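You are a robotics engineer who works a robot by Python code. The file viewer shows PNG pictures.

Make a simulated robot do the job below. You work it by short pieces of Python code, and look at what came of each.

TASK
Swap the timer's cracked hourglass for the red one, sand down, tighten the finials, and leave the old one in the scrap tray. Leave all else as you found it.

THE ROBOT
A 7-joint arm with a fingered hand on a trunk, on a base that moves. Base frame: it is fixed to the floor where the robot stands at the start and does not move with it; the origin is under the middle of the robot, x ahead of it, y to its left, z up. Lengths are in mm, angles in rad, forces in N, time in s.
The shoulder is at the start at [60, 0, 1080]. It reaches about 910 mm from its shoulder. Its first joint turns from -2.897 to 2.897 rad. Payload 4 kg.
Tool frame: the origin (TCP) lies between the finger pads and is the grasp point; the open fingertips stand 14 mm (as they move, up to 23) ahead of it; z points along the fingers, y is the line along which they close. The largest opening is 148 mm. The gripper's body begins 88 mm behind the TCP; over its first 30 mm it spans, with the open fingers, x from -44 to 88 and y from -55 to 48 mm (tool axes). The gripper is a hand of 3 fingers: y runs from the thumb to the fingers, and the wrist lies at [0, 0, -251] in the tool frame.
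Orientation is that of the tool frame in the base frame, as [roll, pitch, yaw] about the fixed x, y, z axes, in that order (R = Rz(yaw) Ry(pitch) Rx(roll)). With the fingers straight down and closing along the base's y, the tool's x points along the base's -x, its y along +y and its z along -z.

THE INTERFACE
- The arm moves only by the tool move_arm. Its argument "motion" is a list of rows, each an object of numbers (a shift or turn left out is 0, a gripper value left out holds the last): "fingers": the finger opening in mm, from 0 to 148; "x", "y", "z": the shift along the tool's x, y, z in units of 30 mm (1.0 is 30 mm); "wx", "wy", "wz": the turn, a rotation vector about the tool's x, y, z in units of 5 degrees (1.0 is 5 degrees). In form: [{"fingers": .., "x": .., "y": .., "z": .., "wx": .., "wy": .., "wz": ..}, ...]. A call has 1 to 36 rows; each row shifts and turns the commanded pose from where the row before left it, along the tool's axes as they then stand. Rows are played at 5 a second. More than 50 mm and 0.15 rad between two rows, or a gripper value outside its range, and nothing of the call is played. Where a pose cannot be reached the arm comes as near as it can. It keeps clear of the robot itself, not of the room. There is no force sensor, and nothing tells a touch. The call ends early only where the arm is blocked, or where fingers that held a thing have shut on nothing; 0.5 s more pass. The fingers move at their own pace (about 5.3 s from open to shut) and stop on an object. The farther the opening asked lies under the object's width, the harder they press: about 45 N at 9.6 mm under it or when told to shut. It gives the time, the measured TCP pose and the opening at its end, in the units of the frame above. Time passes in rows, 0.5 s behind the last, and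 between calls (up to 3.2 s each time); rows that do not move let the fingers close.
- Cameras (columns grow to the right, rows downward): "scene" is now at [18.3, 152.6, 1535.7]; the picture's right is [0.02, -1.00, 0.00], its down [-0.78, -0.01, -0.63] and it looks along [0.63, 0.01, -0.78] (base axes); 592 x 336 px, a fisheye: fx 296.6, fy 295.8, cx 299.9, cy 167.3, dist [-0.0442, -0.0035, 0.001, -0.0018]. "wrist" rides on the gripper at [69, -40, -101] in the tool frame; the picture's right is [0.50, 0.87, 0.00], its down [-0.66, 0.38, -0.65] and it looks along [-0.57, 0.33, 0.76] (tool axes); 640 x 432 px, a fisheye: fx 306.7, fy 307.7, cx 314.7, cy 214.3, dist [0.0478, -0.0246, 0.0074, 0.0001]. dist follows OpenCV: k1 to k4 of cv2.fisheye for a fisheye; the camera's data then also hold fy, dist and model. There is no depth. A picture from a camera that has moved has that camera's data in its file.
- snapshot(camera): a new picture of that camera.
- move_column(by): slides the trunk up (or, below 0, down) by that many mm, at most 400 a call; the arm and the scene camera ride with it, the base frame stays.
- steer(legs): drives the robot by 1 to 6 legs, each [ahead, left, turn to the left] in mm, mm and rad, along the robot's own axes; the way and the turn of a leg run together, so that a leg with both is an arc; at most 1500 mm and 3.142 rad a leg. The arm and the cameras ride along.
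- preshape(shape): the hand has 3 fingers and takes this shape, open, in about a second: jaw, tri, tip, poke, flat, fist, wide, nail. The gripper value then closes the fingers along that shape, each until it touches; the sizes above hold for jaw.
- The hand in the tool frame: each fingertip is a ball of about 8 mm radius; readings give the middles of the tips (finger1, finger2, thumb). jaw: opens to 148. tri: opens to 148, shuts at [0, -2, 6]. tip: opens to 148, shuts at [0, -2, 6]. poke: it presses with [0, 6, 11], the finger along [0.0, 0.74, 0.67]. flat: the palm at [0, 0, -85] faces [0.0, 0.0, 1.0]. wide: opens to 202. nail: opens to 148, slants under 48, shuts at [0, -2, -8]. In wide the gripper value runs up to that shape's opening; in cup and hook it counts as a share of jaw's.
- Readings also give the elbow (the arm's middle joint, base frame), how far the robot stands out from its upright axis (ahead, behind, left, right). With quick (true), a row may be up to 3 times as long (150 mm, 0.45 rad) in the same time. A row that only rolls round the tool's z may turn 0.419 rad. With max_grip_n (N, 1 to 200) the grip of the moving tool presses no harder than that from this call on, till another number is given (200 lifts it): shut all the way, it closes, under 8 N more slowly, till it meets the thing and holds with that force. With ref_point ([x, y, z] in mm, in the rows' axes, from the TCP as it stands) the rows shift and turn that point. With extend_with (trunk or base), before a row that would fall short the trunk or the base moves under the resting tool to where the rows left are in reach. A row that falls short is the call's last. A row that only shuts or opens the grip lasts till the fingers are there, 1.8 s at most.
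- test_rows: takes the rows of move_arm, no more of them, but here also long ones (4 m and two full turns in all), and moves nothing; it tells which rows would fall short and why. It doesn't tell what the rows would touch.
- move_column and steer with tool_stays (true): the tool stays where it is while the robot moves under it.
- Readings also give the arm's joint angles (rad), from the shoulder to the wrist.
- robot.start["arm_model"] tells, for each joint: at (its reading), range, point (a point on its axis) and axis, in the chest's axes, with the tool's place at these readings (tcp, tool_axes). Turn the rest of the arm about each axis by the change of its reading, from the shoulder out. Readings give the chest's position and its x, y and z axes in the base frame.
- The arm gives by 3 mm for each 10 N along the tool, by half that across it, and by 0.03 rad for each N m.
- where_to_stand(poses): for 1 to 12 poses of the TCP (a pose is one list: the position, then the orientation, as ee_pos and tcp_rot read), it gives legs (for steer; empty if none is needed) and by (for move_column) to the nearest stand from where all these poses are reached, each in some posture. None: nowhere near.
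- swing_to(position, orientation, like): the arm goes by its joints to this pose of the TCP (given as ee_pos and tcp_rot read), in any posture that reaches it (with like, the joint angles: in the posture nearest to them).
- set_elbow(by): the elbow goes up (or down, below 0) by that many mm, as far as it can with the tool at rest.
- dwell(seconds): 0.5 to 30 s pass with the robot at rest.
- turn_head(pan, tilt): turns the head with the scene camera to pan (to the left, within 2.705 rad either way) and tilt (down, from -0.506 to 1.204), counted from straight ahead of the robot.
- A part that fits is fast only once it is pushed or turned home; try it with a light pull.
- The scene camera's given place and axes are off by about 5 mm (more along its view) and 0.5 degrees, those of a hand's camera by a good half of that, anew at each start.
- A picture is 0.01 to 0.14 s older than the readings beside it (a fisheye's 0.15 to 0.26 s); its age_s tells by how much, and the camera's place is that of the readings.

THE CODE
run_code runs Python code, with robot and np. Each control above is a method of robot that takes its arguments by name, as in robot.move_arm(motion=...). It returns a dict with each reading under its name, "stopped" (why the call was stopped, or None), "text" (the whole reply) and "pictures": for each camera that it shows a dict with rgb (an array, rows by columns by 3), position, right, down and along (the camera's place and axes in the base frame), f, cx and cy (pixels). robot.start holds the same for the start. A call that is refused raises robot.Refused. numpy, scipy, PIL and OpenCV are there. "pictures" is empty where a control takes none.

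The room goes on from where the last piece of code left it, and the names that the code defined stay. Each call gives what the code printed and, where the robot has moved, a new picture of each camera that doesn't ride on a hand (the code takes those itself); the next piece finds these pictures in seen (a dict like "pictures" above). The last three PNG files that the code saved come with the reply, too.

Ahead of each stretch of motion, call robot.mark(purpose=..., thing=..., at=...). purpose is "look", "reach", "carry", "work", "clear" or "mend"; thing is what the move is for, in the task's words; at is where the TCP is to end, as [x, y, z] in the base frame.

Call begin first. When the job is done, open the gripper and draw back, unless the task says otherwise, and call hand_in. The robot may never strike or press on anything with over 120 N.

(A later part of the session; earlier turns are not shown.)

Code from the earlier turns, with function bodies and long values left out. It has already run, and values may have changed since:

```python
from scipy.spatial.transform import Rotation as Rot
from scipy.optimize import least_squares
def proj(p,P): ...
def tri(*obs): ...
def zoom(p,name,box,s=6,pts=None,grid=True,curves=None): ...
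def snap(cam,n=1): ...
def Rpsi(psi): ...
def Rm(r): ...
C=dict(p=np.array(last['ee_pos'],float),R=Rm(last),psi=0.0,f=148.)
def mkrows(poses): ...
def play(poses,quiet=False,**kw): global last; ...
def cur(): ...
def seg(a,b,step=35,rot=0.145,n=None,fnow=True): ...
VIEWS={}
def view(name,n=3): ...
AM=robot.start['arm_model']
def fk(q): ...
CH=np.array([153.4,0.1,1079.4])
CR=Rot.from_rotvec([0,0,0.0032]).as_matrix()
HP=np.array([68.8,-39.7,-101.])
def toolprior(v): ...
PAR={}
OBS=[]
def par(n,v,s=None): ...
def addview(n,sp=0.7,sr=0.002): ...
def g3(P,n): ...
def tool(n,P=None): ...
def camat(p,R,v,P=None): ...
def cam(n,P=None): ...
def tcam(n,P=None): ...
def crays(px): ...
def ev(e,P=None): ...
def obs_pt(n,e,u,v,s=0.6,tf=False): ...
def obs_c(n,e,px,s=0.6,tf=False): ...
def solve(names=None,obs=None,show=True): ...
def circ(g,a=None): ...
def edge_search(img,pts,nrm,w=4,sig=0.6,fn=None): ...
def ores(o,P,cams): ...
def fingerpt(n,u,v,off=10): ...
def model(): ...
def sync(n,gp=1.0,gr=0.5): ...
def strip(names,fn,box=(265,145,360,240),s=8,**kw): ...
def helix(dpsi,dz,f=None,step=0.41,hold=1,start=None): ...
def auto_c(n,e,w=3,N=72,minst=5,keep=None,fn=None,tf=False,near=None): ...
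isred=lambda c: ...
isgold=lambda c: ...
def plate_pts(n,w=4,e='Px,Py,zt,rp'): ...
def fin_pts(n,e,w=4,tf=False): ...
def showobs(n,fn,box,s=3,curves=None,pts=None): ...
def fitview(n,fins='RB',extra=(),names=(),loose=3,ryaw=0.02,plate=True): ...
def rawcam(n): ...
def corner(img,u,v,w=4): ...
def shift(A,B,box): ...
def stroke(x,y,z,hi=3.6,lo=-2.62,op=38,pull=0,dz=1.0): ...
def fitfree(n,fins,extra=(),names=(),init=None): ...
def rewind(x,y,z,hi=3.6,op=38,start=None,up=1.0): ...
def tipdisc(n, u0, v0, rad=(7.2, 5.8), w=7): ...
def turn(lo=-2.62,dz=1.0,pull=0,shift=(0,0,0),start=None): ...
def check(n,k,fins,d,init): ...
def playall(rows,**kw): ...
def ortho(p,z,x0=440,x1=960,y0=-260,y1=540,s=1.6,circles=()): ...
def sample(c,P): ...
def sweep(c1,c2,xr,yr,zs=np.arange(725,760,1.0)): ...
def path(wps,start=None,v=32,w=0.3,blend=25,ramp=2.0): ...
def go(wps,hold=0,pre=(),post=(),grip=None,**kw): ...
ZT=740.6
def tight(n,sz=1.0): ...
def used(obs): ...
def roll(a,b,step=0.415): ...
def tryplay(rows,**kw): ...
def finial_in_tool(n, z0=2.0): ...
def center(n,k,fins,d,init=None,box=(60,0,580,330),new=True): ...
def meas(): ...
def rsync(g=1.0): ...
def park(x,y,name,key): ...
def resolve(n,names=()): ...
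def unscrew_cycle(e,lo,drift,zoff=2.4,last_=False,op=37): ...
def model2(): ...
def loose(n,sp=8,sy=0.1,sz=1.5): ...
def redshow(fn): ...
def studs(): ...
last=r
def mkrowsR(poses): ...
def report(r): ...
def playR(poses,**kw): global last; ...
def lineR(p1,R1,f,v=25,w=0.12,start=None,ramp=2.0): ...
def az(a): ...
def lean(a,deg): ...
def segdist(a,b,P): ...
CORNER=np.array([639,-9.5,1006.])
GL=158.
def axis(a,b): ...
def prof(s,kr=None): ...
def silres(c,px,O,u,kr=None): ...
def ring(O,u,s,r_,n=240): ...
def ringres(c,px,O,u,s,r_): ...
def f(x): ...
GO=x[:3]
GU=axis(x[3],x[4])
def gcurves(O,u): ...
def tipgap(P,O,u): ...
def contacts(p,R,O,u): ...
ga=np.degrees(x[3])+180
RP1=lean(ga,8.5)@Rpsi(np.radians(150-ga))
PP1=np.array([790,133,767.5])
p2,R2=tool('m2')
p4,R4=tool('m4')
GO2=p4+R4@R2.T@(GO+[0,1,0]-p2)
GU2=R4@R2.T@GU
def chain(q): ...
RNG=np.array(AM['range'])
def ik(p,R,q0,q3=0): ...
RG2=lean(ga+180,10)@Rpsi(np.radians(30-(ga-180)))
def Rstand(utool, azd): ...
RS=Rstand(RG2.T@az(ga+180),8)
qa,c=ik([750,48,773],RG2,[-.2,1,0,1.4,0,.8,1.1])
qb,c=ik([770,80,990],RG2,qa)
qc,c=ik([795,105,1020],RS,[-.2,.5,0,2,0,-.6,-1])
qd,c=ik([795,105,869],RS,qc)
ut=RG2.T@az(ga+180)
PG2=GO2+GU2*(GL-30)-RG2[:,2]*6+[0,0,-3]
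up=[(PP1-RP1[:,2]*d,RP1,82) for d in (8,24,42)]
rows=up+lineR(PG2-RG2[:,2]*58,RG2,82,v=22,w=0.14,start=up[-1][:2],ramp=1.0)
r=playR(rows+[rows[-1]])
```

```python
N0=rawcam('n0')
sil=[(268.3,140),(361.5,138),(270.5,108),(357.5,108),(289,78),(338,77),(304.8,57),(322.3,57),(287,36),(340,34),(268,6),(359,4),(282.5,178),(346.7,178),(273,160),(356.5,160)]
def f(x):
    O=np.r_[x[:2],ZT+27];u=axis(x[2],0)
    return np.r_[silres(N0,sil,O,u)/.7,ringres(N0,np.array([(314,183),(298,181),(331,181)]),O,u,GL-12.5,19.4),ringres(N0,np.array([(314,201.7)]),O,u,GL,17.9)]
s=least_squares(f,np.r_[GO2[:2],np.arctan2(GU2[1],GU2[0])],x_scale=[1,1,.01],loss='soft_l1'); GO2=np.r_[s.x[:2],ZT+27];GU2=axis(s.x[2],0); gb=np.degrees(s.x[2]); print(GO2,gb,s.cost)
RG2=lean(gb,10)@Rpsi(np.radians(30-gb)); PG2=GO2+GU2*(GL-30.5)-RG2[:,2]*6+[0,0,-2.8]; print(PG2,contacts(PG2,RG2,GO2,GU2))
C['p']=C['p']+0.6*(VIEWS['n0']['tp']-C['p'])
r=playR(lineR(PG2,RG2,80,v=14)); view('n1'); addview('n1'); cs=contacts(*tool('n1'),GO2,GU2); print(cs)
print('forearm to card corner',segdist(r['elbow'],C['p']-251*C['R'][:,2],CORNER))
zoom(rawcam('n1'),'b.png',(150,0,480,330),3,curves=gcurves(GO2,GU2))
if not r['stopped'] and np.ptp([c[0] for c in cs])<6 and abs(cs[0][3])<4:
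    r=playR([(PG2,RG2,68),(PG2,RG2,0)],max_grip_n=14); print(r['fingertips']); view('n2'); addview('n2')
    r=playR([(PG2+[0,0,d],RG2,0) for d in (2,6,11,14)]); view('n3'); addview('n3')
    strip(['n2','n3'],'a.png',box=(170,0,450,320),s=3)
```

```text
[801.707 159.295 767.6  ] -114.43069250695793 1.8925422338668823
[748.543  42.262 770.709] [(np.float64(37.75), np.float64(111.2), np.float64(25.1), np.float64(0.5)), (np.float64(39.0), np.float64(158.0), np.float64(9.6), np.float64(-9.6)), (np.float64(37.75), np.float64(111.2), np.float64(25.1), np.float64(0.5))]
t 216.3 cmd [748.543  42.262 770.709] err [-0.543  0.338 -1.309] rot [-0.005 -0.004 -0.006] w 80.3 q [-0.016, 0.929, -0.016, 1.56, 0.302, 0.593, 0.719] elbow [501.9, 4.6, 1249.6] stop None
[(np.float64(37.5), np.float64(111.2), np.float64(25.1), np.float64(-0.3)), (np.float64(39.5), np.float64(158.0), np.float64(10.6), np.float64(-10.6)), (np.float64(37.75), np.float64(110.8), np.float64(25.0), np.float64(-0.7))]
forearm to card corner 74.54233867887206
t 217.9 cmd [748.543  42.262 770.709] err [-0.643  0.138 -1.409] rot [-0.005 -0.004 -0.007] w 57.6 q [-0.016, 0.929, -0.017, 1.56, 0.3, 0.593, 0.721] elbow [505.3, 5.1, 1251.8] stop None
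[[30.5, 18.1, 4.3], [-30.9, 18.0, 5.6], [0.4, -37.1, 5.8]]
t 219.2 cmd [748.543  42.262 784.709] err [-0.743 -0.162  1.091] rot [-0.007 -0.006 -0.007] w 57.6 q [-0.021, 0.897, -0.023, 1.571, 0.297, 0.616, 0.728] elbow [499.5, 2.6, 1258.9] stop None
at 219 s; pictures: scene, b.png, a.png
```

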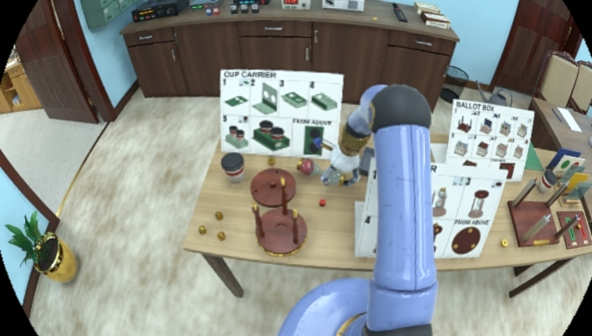

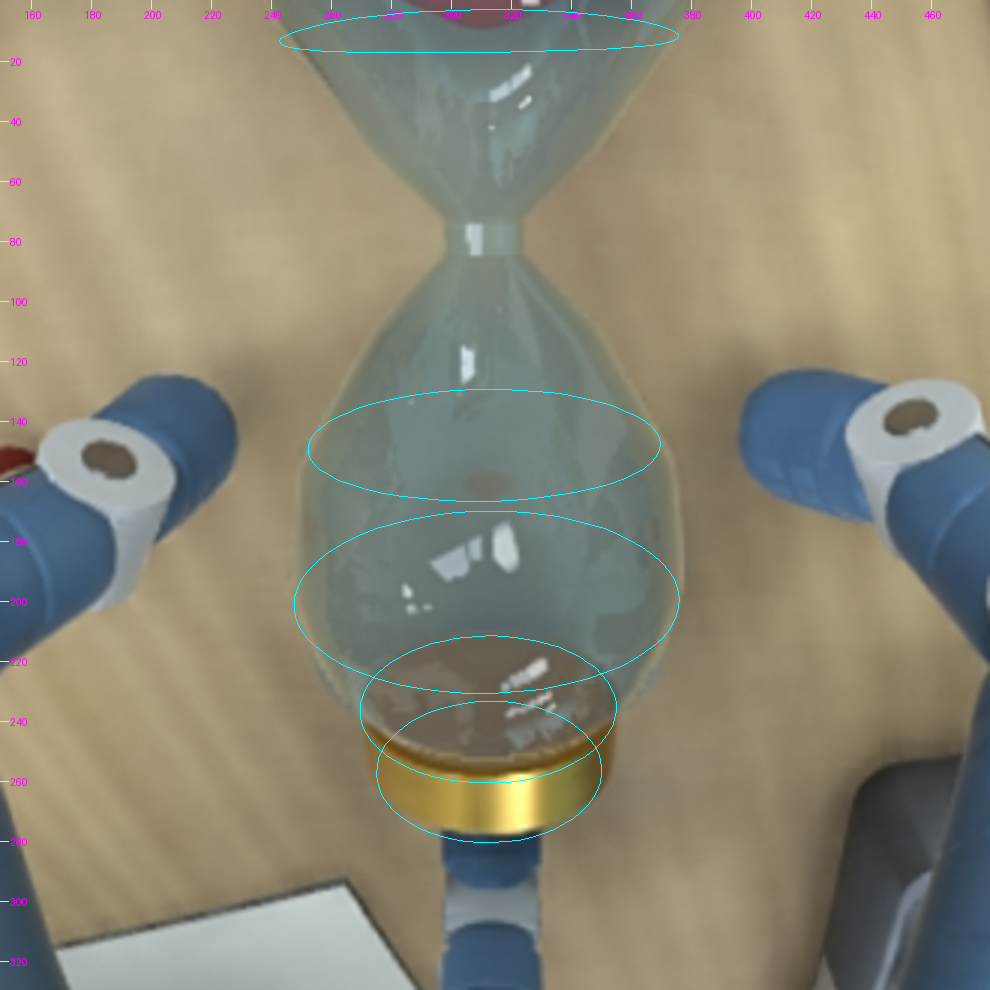

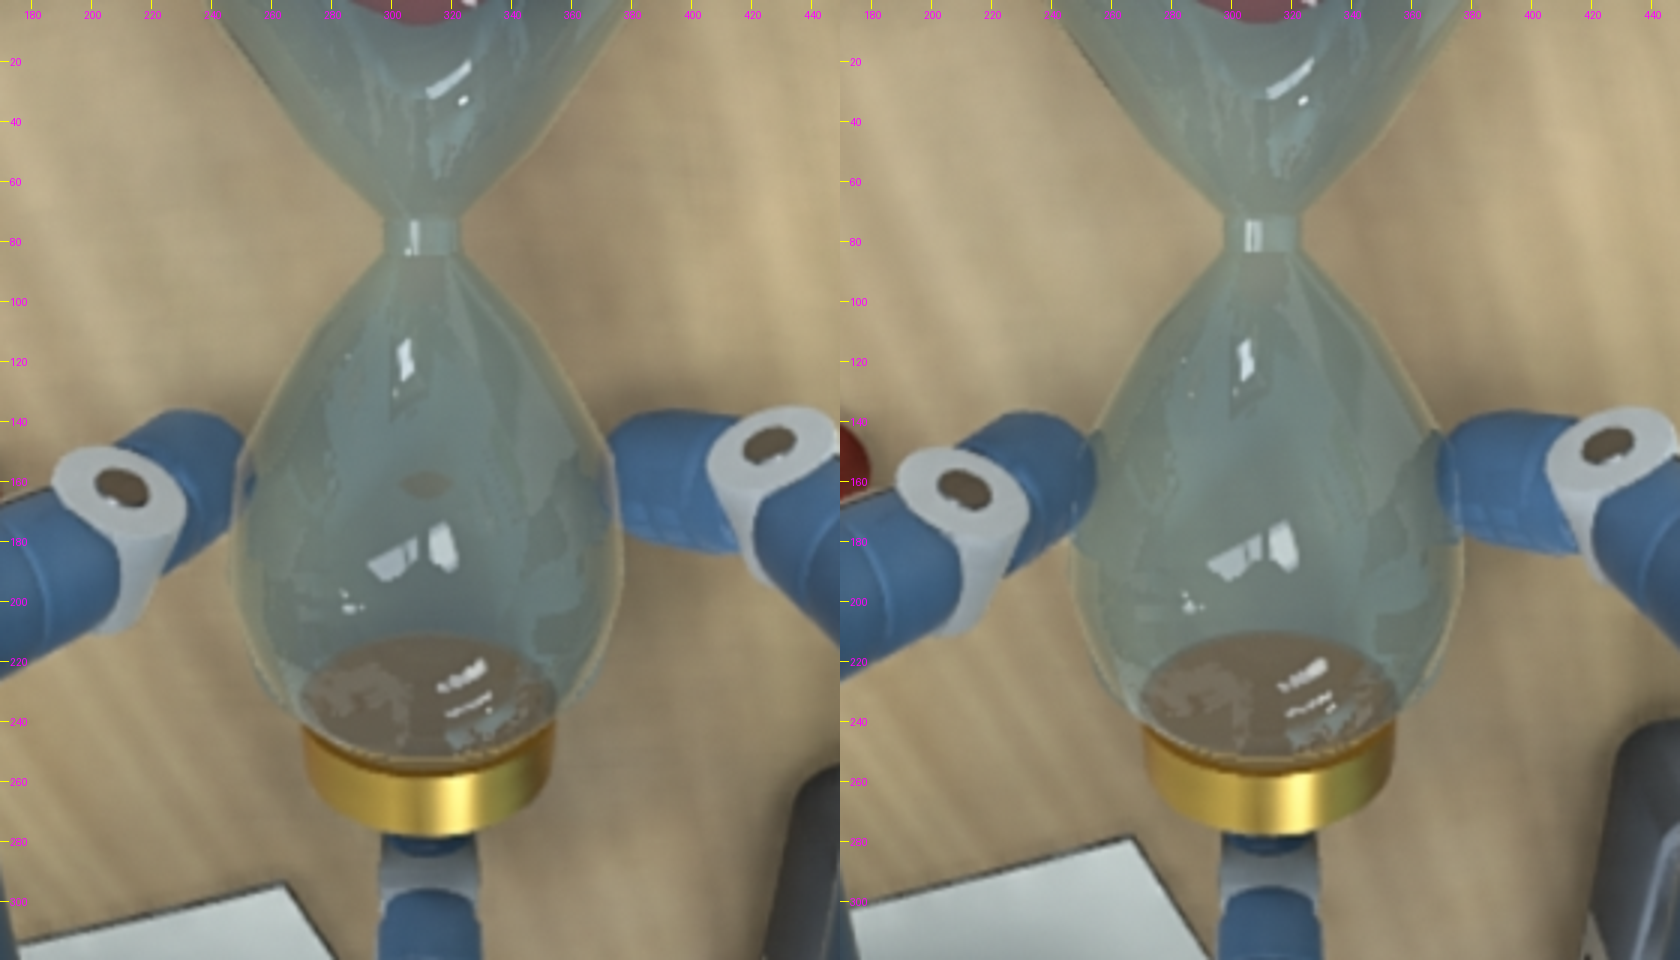

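```python
p2,R2=tool('n2'); UT=R2.T@GU2; OT=R2.T@(GO2-p2); print(UT,OT)
r=playR(lineR([762,75,1010],RG2,0,v=28))
RS=Rstand(UT,8); PS=np.array([792,104,1035.]); qc,c=ik(PS,RS,qc); print(qc,c)
q0=np.array(r['joint angles'])
for t in np.linspace(0,1,5):
    el,wr,p,R=chain(q0+(qc-q0)*t); print(round(t,2),p.round(),'wrist',wr.round(),'end',(p+R@OT).round(),round(segdist(wr,p,CORNER)))
def swing(p,R,q):
    global last
    r=robot.swing_to(position=[float(v) for v in p],orientation=[float(v) for v in Rot.from_matrix(R).as_euler('xyz')],like=[float(v) for v in q]); last=r; C.update(p=np.array(p,float),R=R.copy()); report(r); return r
if not r['stopped'] and r['width']>52:
    r=swing(PS,RS,qc); view('n4'); addview('n4'); strip(['n3','n4'],'a.png',box=(170,0,450,320),s=3)
    S7=snap('scene',2); zoom(S7,'b.png',(250,80,410,230),6)
```

```text
[-0.85   0.498 -0.172] [108.879 -63.945  24.106]
t 221.8 cmd [ 762.   75. 1010.] err [0.2 0.7 1.4] rot [-0.008 -0.005 -0.007] w 57.5 q [-0.126, 0.586, -0.093, 1.351, 0.22, 1.129, 0.923] elbow [426.0, 25.3, 1340.1] stop None
[-0.202  0.469  0.     2.284  0.076 -1.01  -1.07 ] 1.6844334969399538e-26
0.0 [ 763.   75. 1012.] wrist [ 744.   37. 1259.] end [ 816.  192. 1010.] 149
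0.25 [811.  75. 974.] wrist [ 712.   49. 1203.] end [809. 203. 961.] 163
0.5 [835.  79. 967.] wrist [ 667.   60. 1152.] end [795. 187. 910.] 141
0.75 [830.  89. 989.] wrist [ 612.   67. 1110.] end [792. 149. 882.] 114
1.0 [ 792.  104. 1035.] wrist [ 547.   70. 1078.] end [794. 104. 906.] 108
t 226.0 cmd [ 792.  104. 1035.] err [ 0.4 -0.8  1.3] rot [ 0.002 -0.003 -0.006] w 57.7 q [-0.195, 0.468, 0.009, 2.281, 0.082, -1.011, -1.073] elbow [393.1, 35.3, 1365.1] stop None
at 226 s; pictures: scene, a.png, b.png
```

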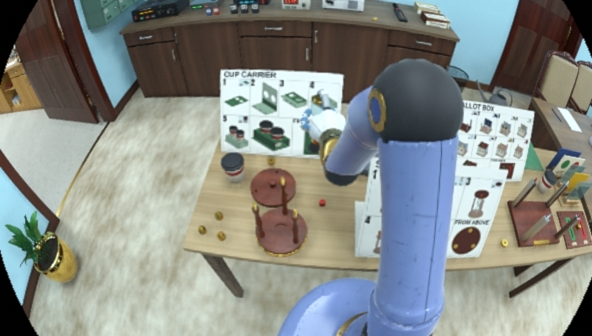

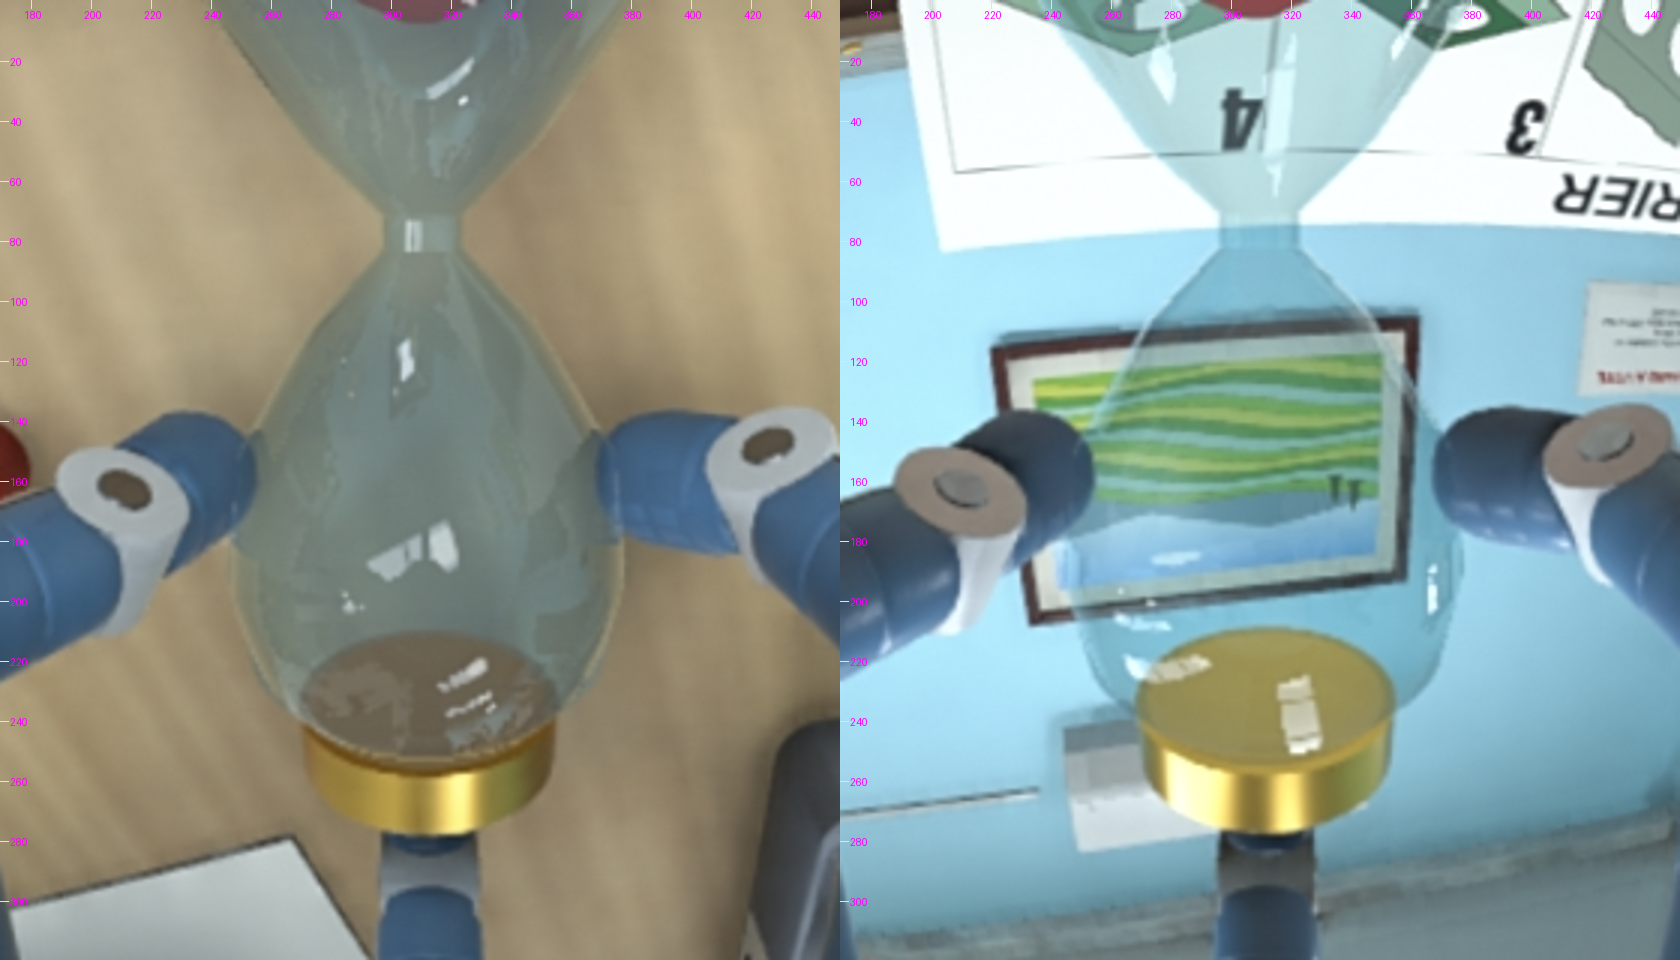

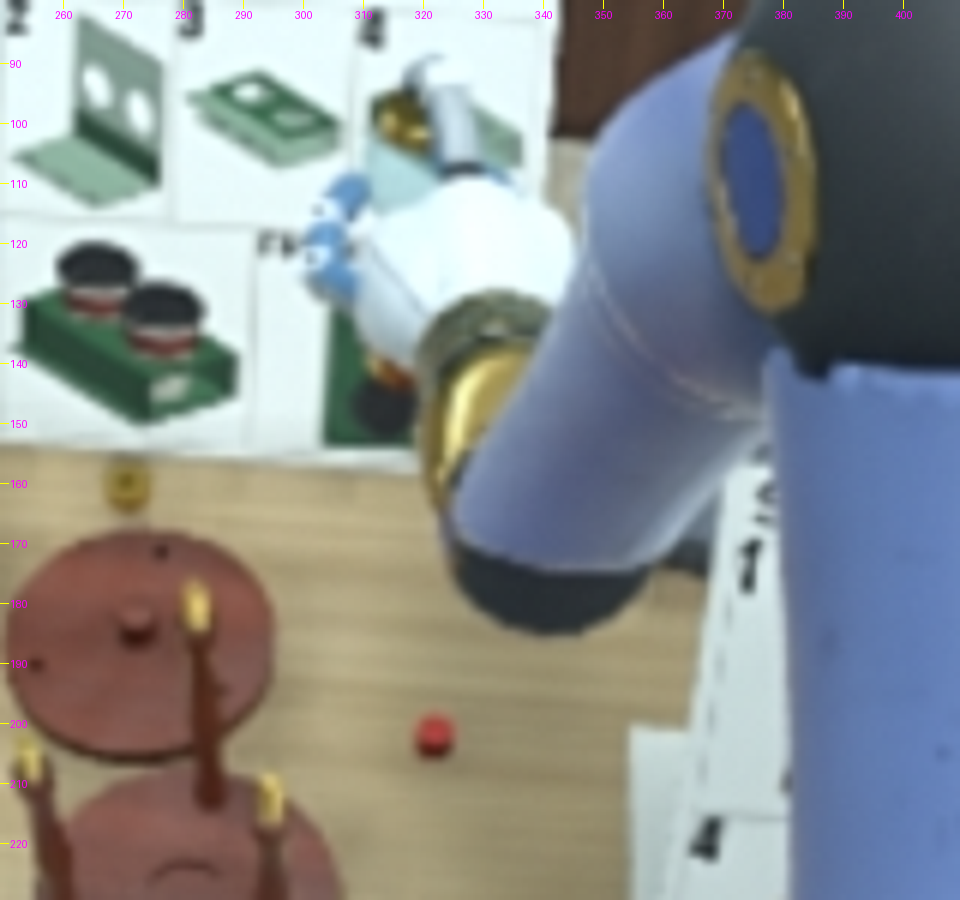

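```python
C['p']=C['p']+0.7*(VIEWS['n4']['tp']-C['p'])
rows=lineR([792,104,881],RS,0,v=24)+[([792,104,z],RS,0) for z in (876,872,869.5,867.5)]
print(robot.test_rows(motion=mkrowsR(rows))['text'])
r=playR(rows); view('n5'); addview('n5'); p,R=tool('n5'); print(p,'bottom',p+R@OT,'axis',R@UT)
print(shift(VIEWS['n4'],VIEWS['n5'],(270,235,355,285)))
strip(['n4','n5'],'a.png',box=(170,0,450,320),s=3)
```

```text
every row is in reach
fingertips at the last pose, as now bent (base frame): [[789.0, 135.0, 847.0], [803.0, 105.0, 900.0], [798.0, 74.0, 847.0]]
t 228.8 cmd [792.  104.  867.5] err [-0.7  0.3  3.4] rot [ 0.004 -0.008 -0.003] w 57.6 q [-0.208, 0.988, -0.003, 2.14, 0.073, -1.391, -1.037] elbow [506.8, 62.4, 1235.4] stop None
[791.996 104.108 870.226] bottom [794.979 104.703 741.714] axis [-0.007 -0.003  1.   ]
(array([0.25, 0.84]), 0.805)
at 229 s; pictures: scene, a.png
```

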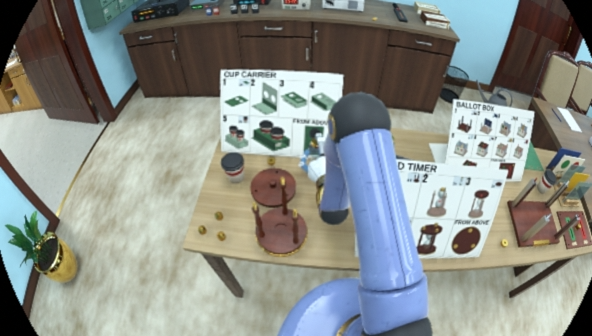

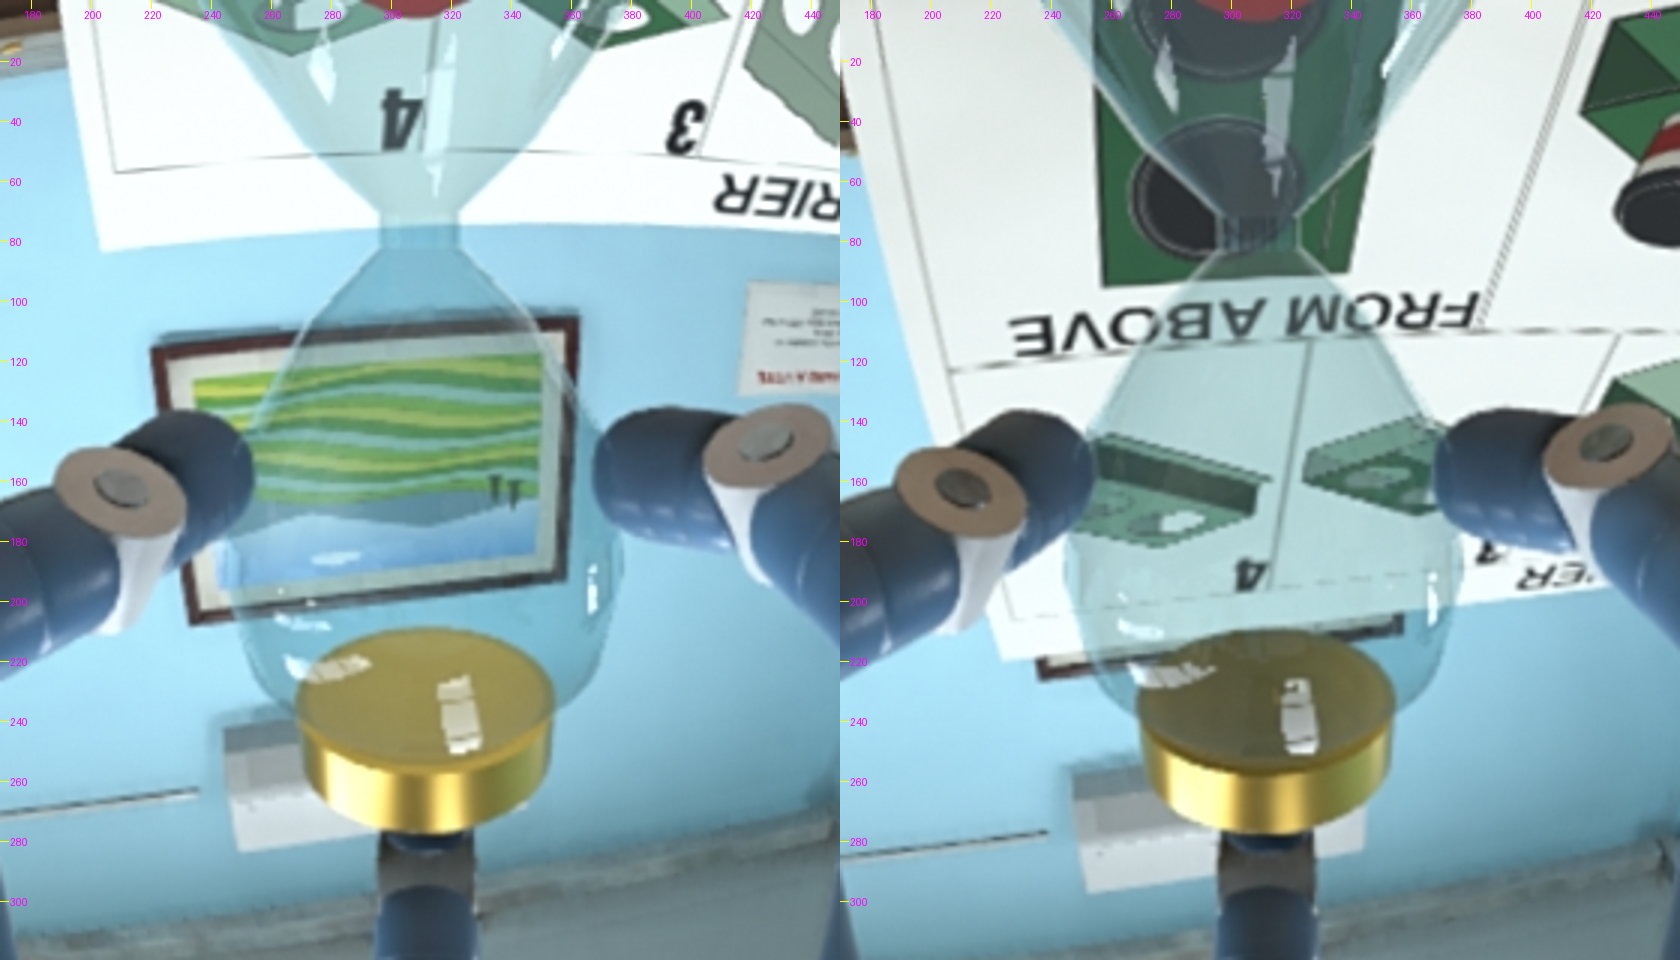

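```python
r=playR([([792,104,868.5],RS,0),([792,104,868.5],RS,88)]); print(r['fingertips'])
view('n6'); addview('n6'); strip(['n5','n6'],'a.png',box=(170,0,450,320),s=3)
```

```text
t 230.2 cmd [792.  104.  868.5] err [0.  0.5 0.4] rot [0.003 0.001 0.005] w 86.7 q [-0.206, 0.988, -0.007, 2.138, 0.061, -1.381, -1.033] elbow [507.7, 60.4, 1234.9] stop None
[[43.6, 24.9, 6.0], [-45.5, 26.2, 6.0], [0.3, -52.1, 4.6]]
at 230 s; pictures: scene, a.png
```

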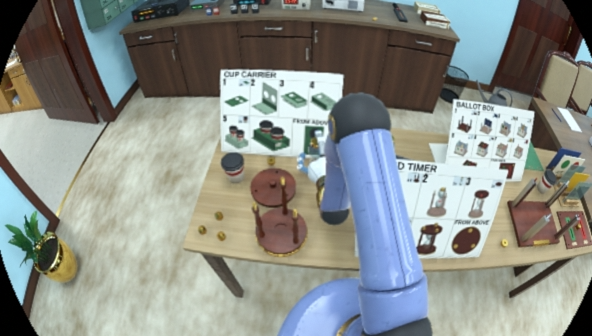

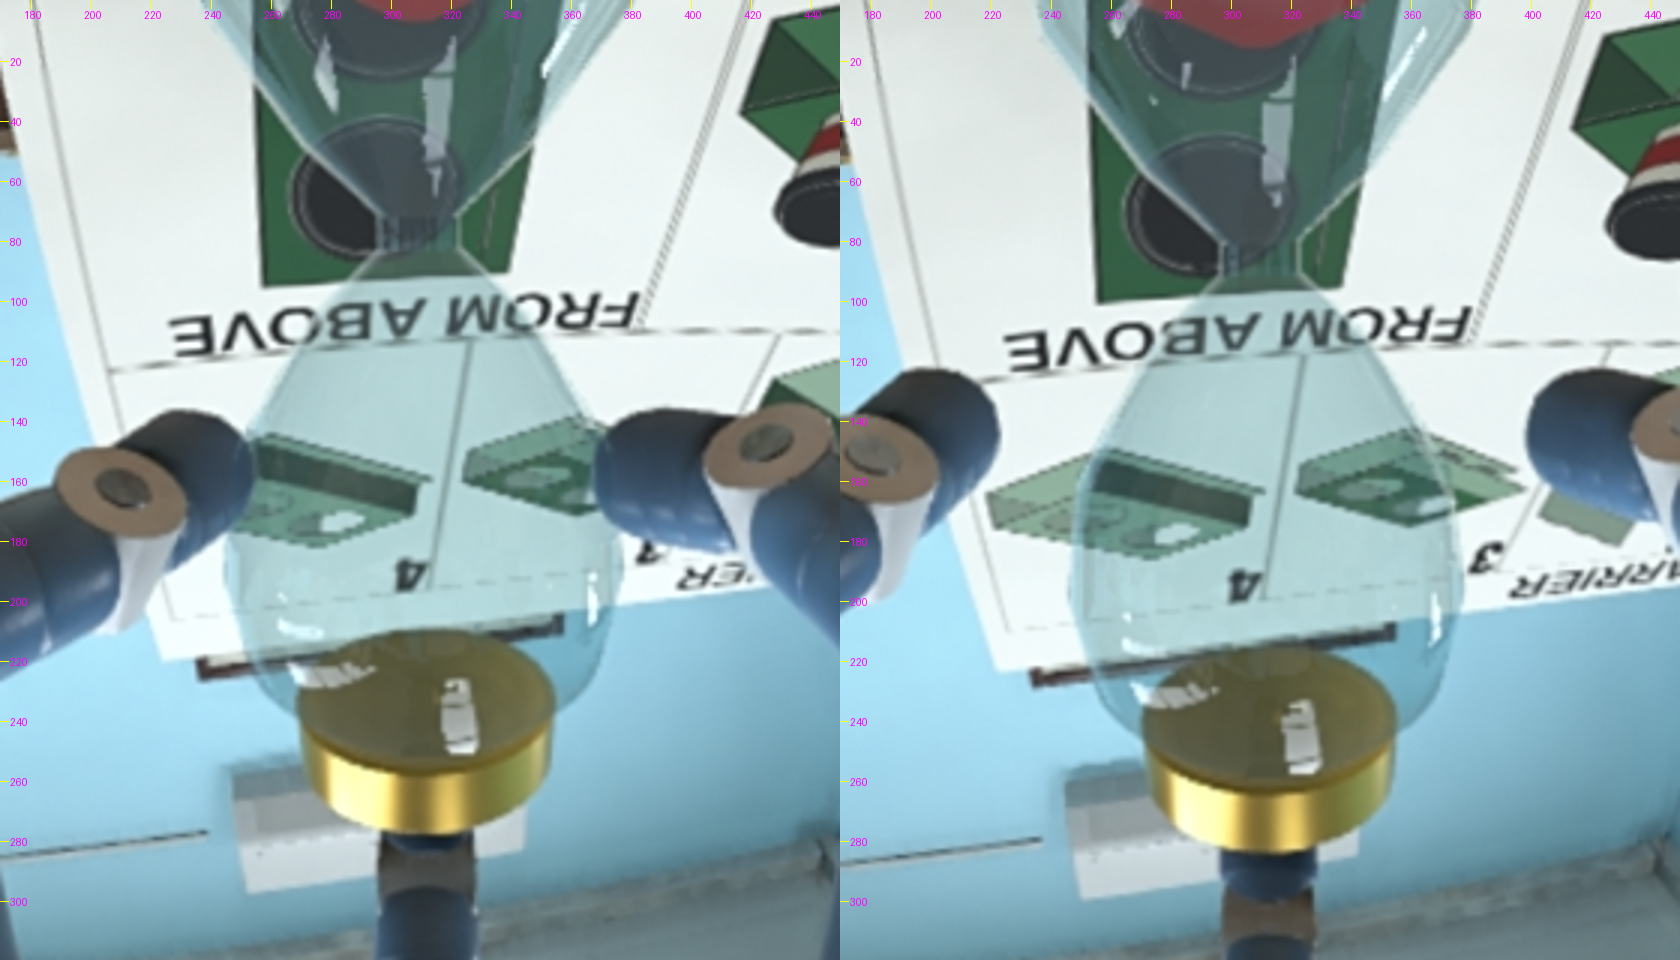

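```python
r1=lineR([778,102,1030],RS,88,v=26)
r1=[(p,R,88 if p[2]<965 else 54) for p,R,f in r1]
r=playR(r1)
PV=np.array([794,104.5,1020.]); qv,c=ik(PV,Rpsi(1.74),qb); q0=np.array(r['joint angles'])
for t in np.linspace(0,1,7):
    el,wr,p,R=chain(q0+(qv-q0)*t); print(round(t,2),p.round(),'cam',(p+R@HP).round(),'low tip',round(min((p+R@np.array(t_))[2] for t_ in r['fingertips'])),round(segdist(wr,p,CORNER)))
robot.mark(purpose='reach',thing='red hourglass',at=[794,105,900])
r=swing(PV,Rpsi(1.74),qv); C['psi']=1.74
view('o0'); addview('o0'); zoom(rawcam('o0'),'a.png',(140,0,500,330),4,curves=[circ([794,104.5,898,19.4])])
```

```text
t 232.5 cmd [ 778.  102. 1030.] err [-0.9  0.2 -1.2] rot [0.003 0.001 0.005] w 52.2 q [-0.199, 0.464, 0.002, 2.33, 0.068, -1.051, -1.063] elbow [392.6, 37.1, 1362.4] stop None
0.0 [ 779.  102. 1030.] cam [667.  86. 969.] low tip 1013 103
0.17 [825. 115. 993.] cam [700. 115. 962.] low tip 970 115
0.33 [852. 124. 969.] cam [724. 138. 973.] low tip 944 143
0.5 [861. 127. 959.] cam [742. 157. 998.] low tip 936 181
0.67 [853. 124. 964.] cam [ 756.  170. 1034.] low tip 946 211
0.83 [830. 116. 985.] cam [ 764.  177. 1076.] low tip 973 219
1.0 [ 794.  104. 1020.] cam [ 766.  179. 1121.] low tip 1015 193
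t 235.6 cmd [ 794.   104.5 1020. ] err [0.1 0.4 0.7] rot [ 0.003 -0.001  0.003] w 54.5 q [-0.188, 0.796, -0.035, 0.941, 0.026, 1.403, 0.328] elbow [471.1, 47.2, 1288.9] stop None
at 236 s; pictures: scene, a.png
```

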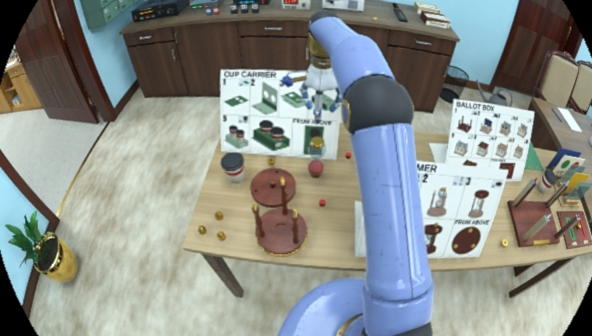

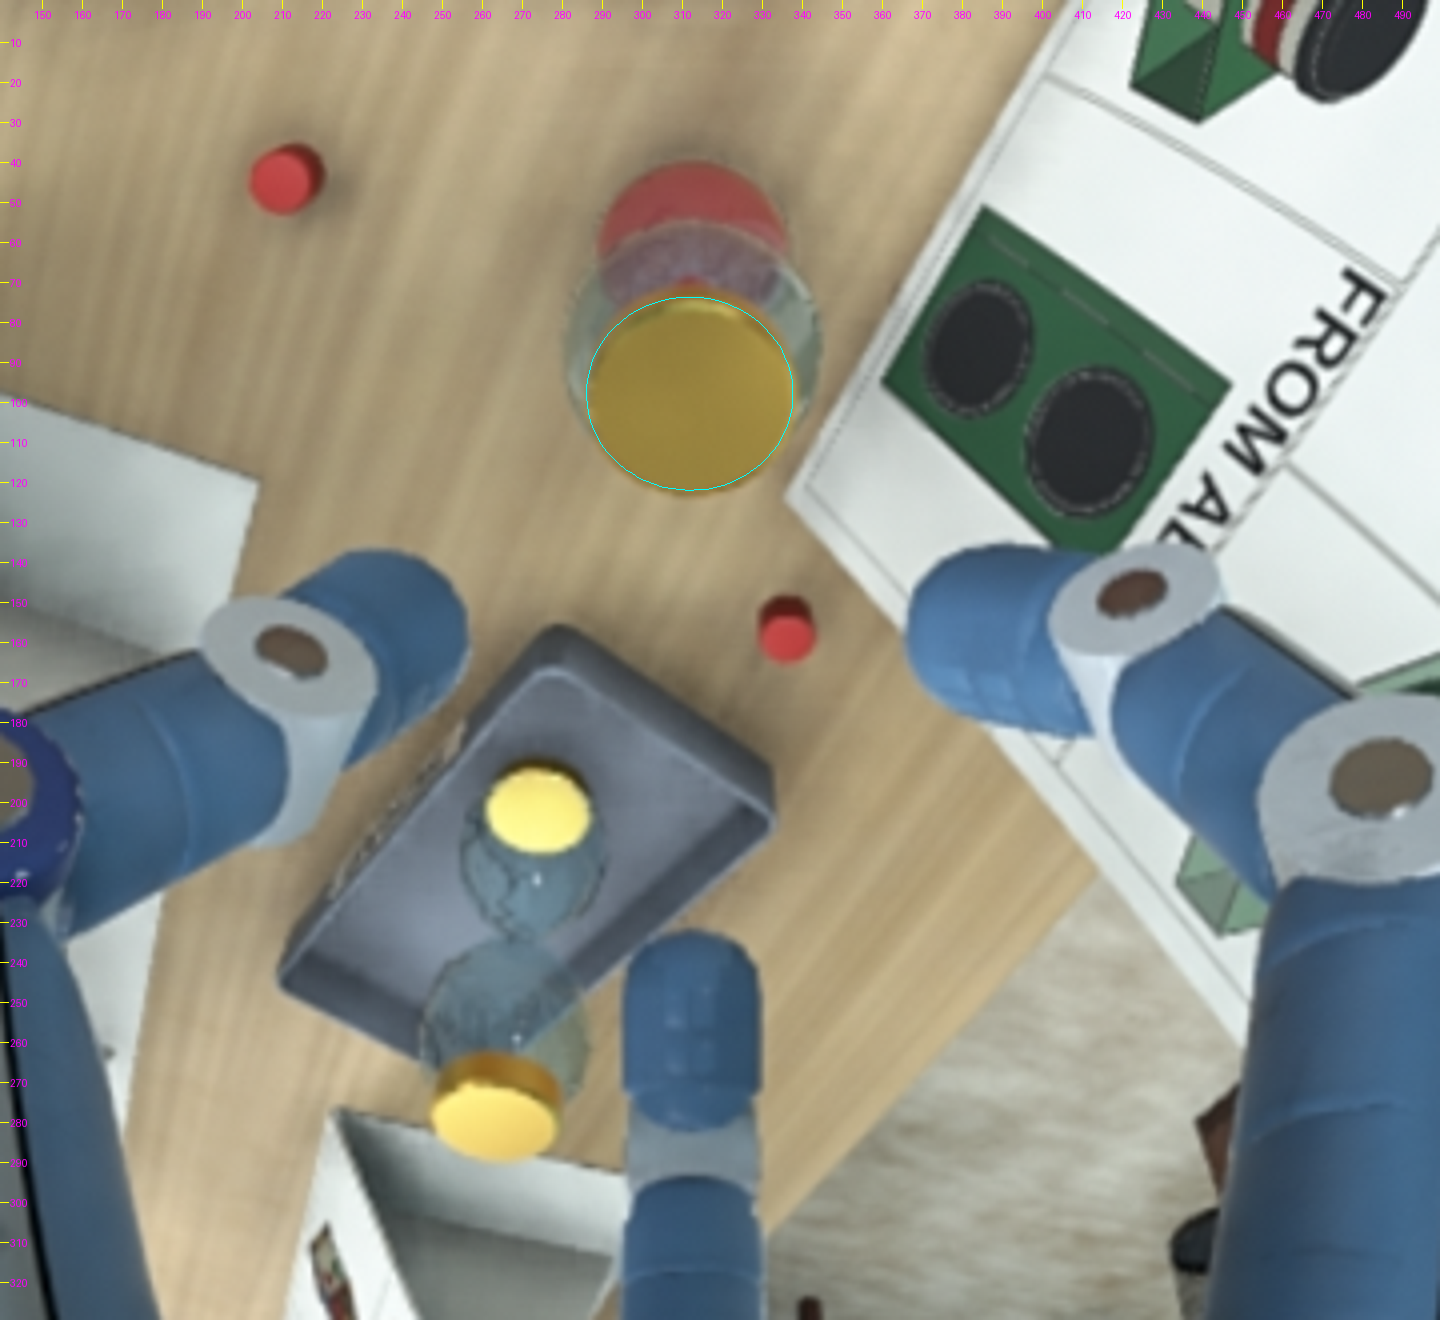

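```python
r=go([[794.3,104.2,899.5,1.74,52]],v=22,ramp=3,hold=1)
view('o1'); addview('o1'); print(tool('o1'))
def capfit(n,z0=3):
    par('tx',0);par('ty',0);par('tz',z0,1.0)
    for w in (7,4,2.5):
        q=auto_c(n,'tx,ty,tz,rg',w,60,5,lambda i,o:isgold(i),fn=lambda g:np.linalg.norm(g,axis=1)*0.5-(g[:,1]-g[:,2]),tf=True,near=(70,180))
        q2=auto_c(n,'tx,ty,tz+10.5,rg',w,60,4,fn=lambda g:-(g[:,0]-g[:,2]),tf=True,near=(0,40))
        k=len(OBS); obs_c(n,'tx,ty,tz,rg',q,1,True); obs_c(n,'tx,ty,tz+10.5,rg',q2,1,True); oo=OBS[k:]; del OBS[k:]
        solve(['tx','ty','tz'],oo,show=False)
    return ev('tx,ty,tz')
print('ref i2',capfit('i2',2.4),'i1',capfit('i1',4.4)); c=capfit('o1',tool('o1')[0][2]-898); print('now',c,tool('o1')[1]@c)
strip(['i1','o1'],'a.png',box=(240,50,385,245),s=6,curves=[circ(np.r_[c,19.4]),circ(np.r_[c+[0,0,10.5],19.4])])
```

```text
t 237.8 cmd [794.3 104.2 899.5] psi 1.74 err [-0.3 -0.2  0.8] rot [ 0.003 -0.001  0.005] w 52.7 q7 0.325 stop None
(array([794.777, 103.907, 900.252]), array([[ 0.164,  0.987,  0.001],
       [ 0.987, -0.164,  0.002],
       [ 0.002,  0.001, -1.   ]]))
ref i2 [-0.543  0.521  2.274] i1 [-0.989  1.206  4.96 ]
now [0.785 0.318 1.662] [ 0.444  0.726 -1.66 ]
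at 238 s; pictures: scene, a.png
```

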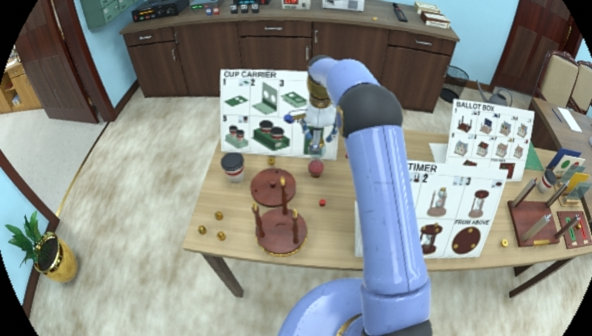

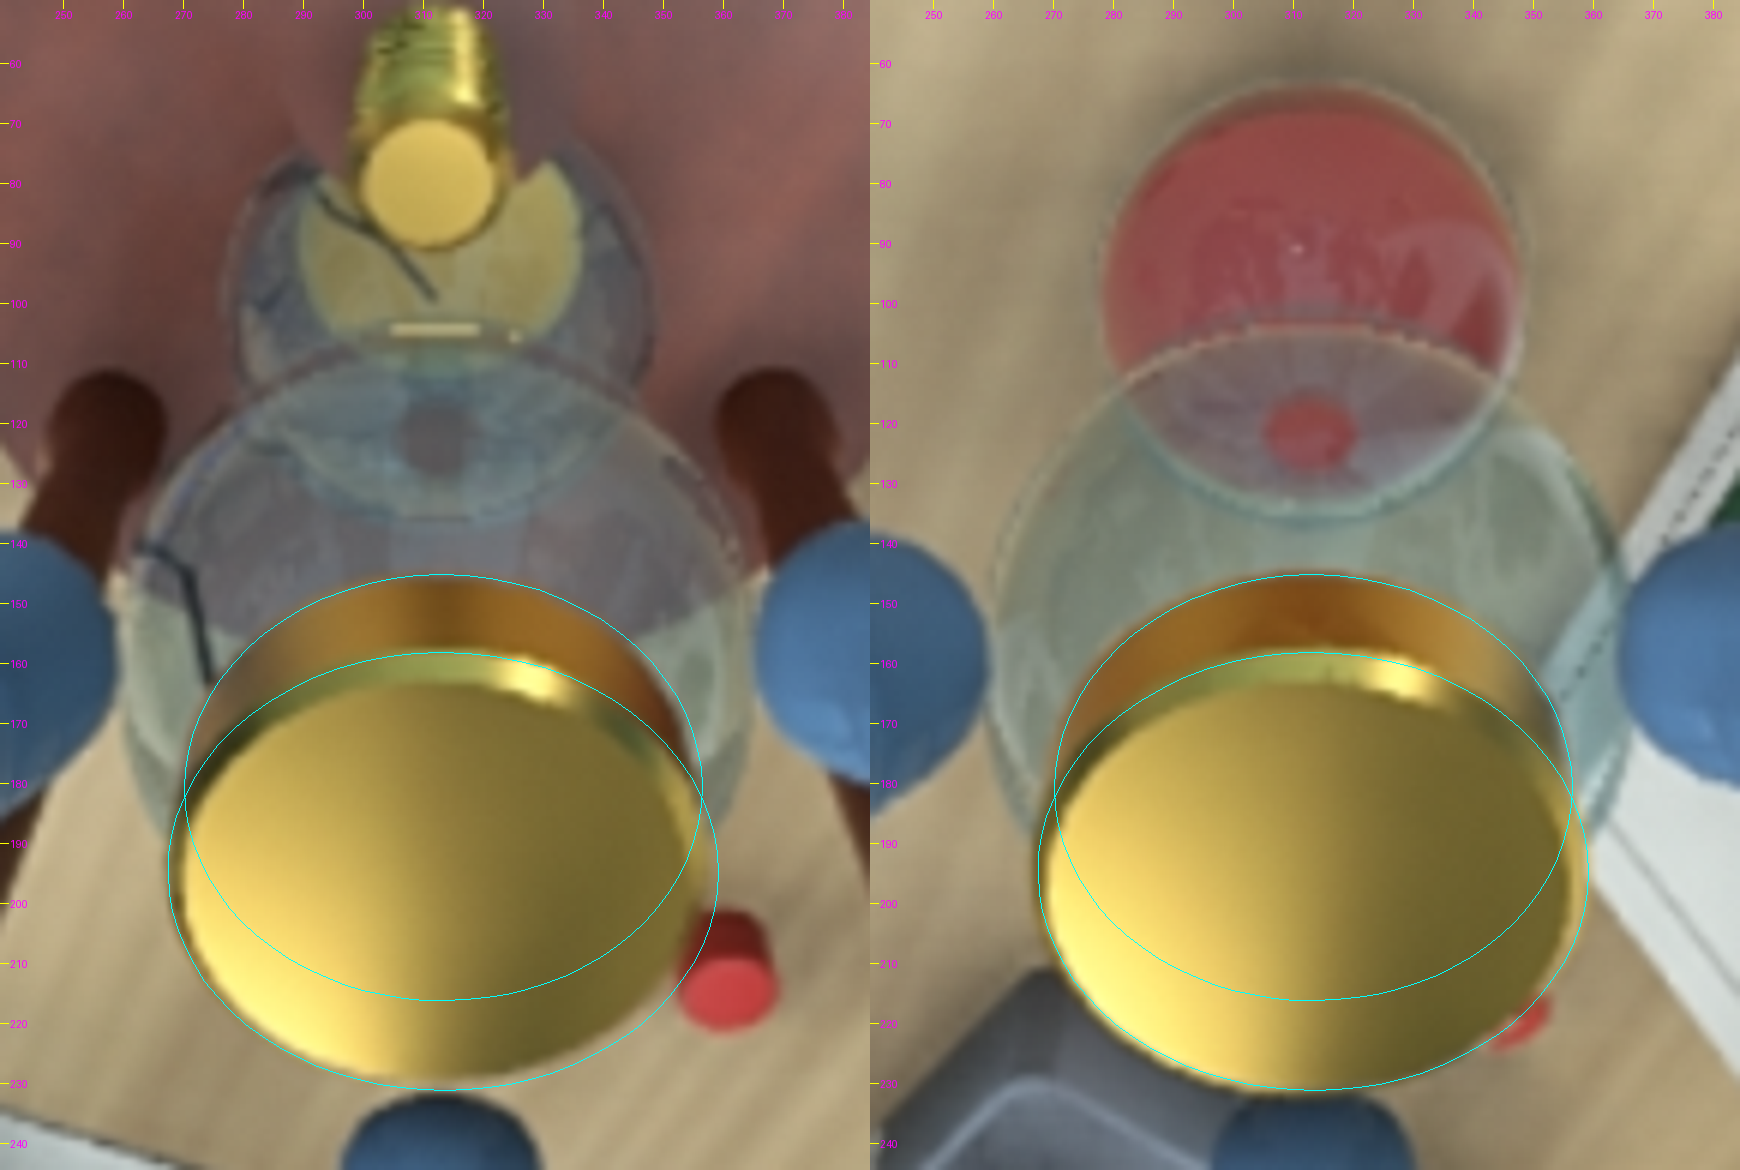

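```python
a=cur()+[0.3,0.8,0,0,0]; g=a.copy(); g[4]=0
r=play([a+[0,0,0,0,-7],g],max_grip_n=12)
view('o2'); addview('o2'); print(r['fingertips'],capfit('o2',1.7))
if 33<r['width']<44:
    robot.mark(purpose='carry',thing='red hourglass',at=[569,209,918])
    r=go([[a[0],a[1],965,1.74,0],[700,140,1122,1.74,0],[568.8,209.3,1122,1.74,0],[568.8,209.3,945,1.74,0]],v=28,blend=16,hold=1,ramp=3)
    view('o3'); addview('o3'); print(tool('o3'),r['fingertips'],capfit('o3',1.7))
    n='o3'; loose(n); PAR[n+'.p0']=3.3;PAR[n+'.p1']=-4;PAR[n+'.r2']=0.039; print(proj(cam(n),studs()))
    zoom(cam(n),'a.png',(190,0,440,260),5,pts=studs()); strip(['o2','o3'],'b.png',box=(240,50,385,245),s=6)
```

```text
t 239.3 cmd [794.6 105.  899.5] psi 1.74 err [-0.4 -1.5 -1.1] rot [0.003 0.    0.005] w 40.4 q7 0.325 stop None
[[22.2, 11.9, 4.2], [-22.1, 12.4, 5.2], [0.6, -26.4, 6.0]] [ 0.333 -1.072  1.128]
t 244.6 cmd [568.8 209.3 945. ] psi 1.74 err [-0.5  1.6  1.3] rot [ 0.003 -0.001  0.005] w 39.6 q7 0.721 stop None
(array([568.66 , 210.47 , 946.279]), array([[ 0.163,  0.987,  0.001],
       [ 0.987, -0.163,  0.002],
       [ 0.002,  0.001, -1.   ]])) [[22.2, 11.6, 5.5], [-22.1, 12.4, 5.2], [0.8, -27.3, 5.2]] [ 0.521 -1.035  1.518]
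[[310.652  61.005]
 [216.579 235.887]
 [405.698 236.538]]
at 245 s; pictures: scene, a.png, b.png
```

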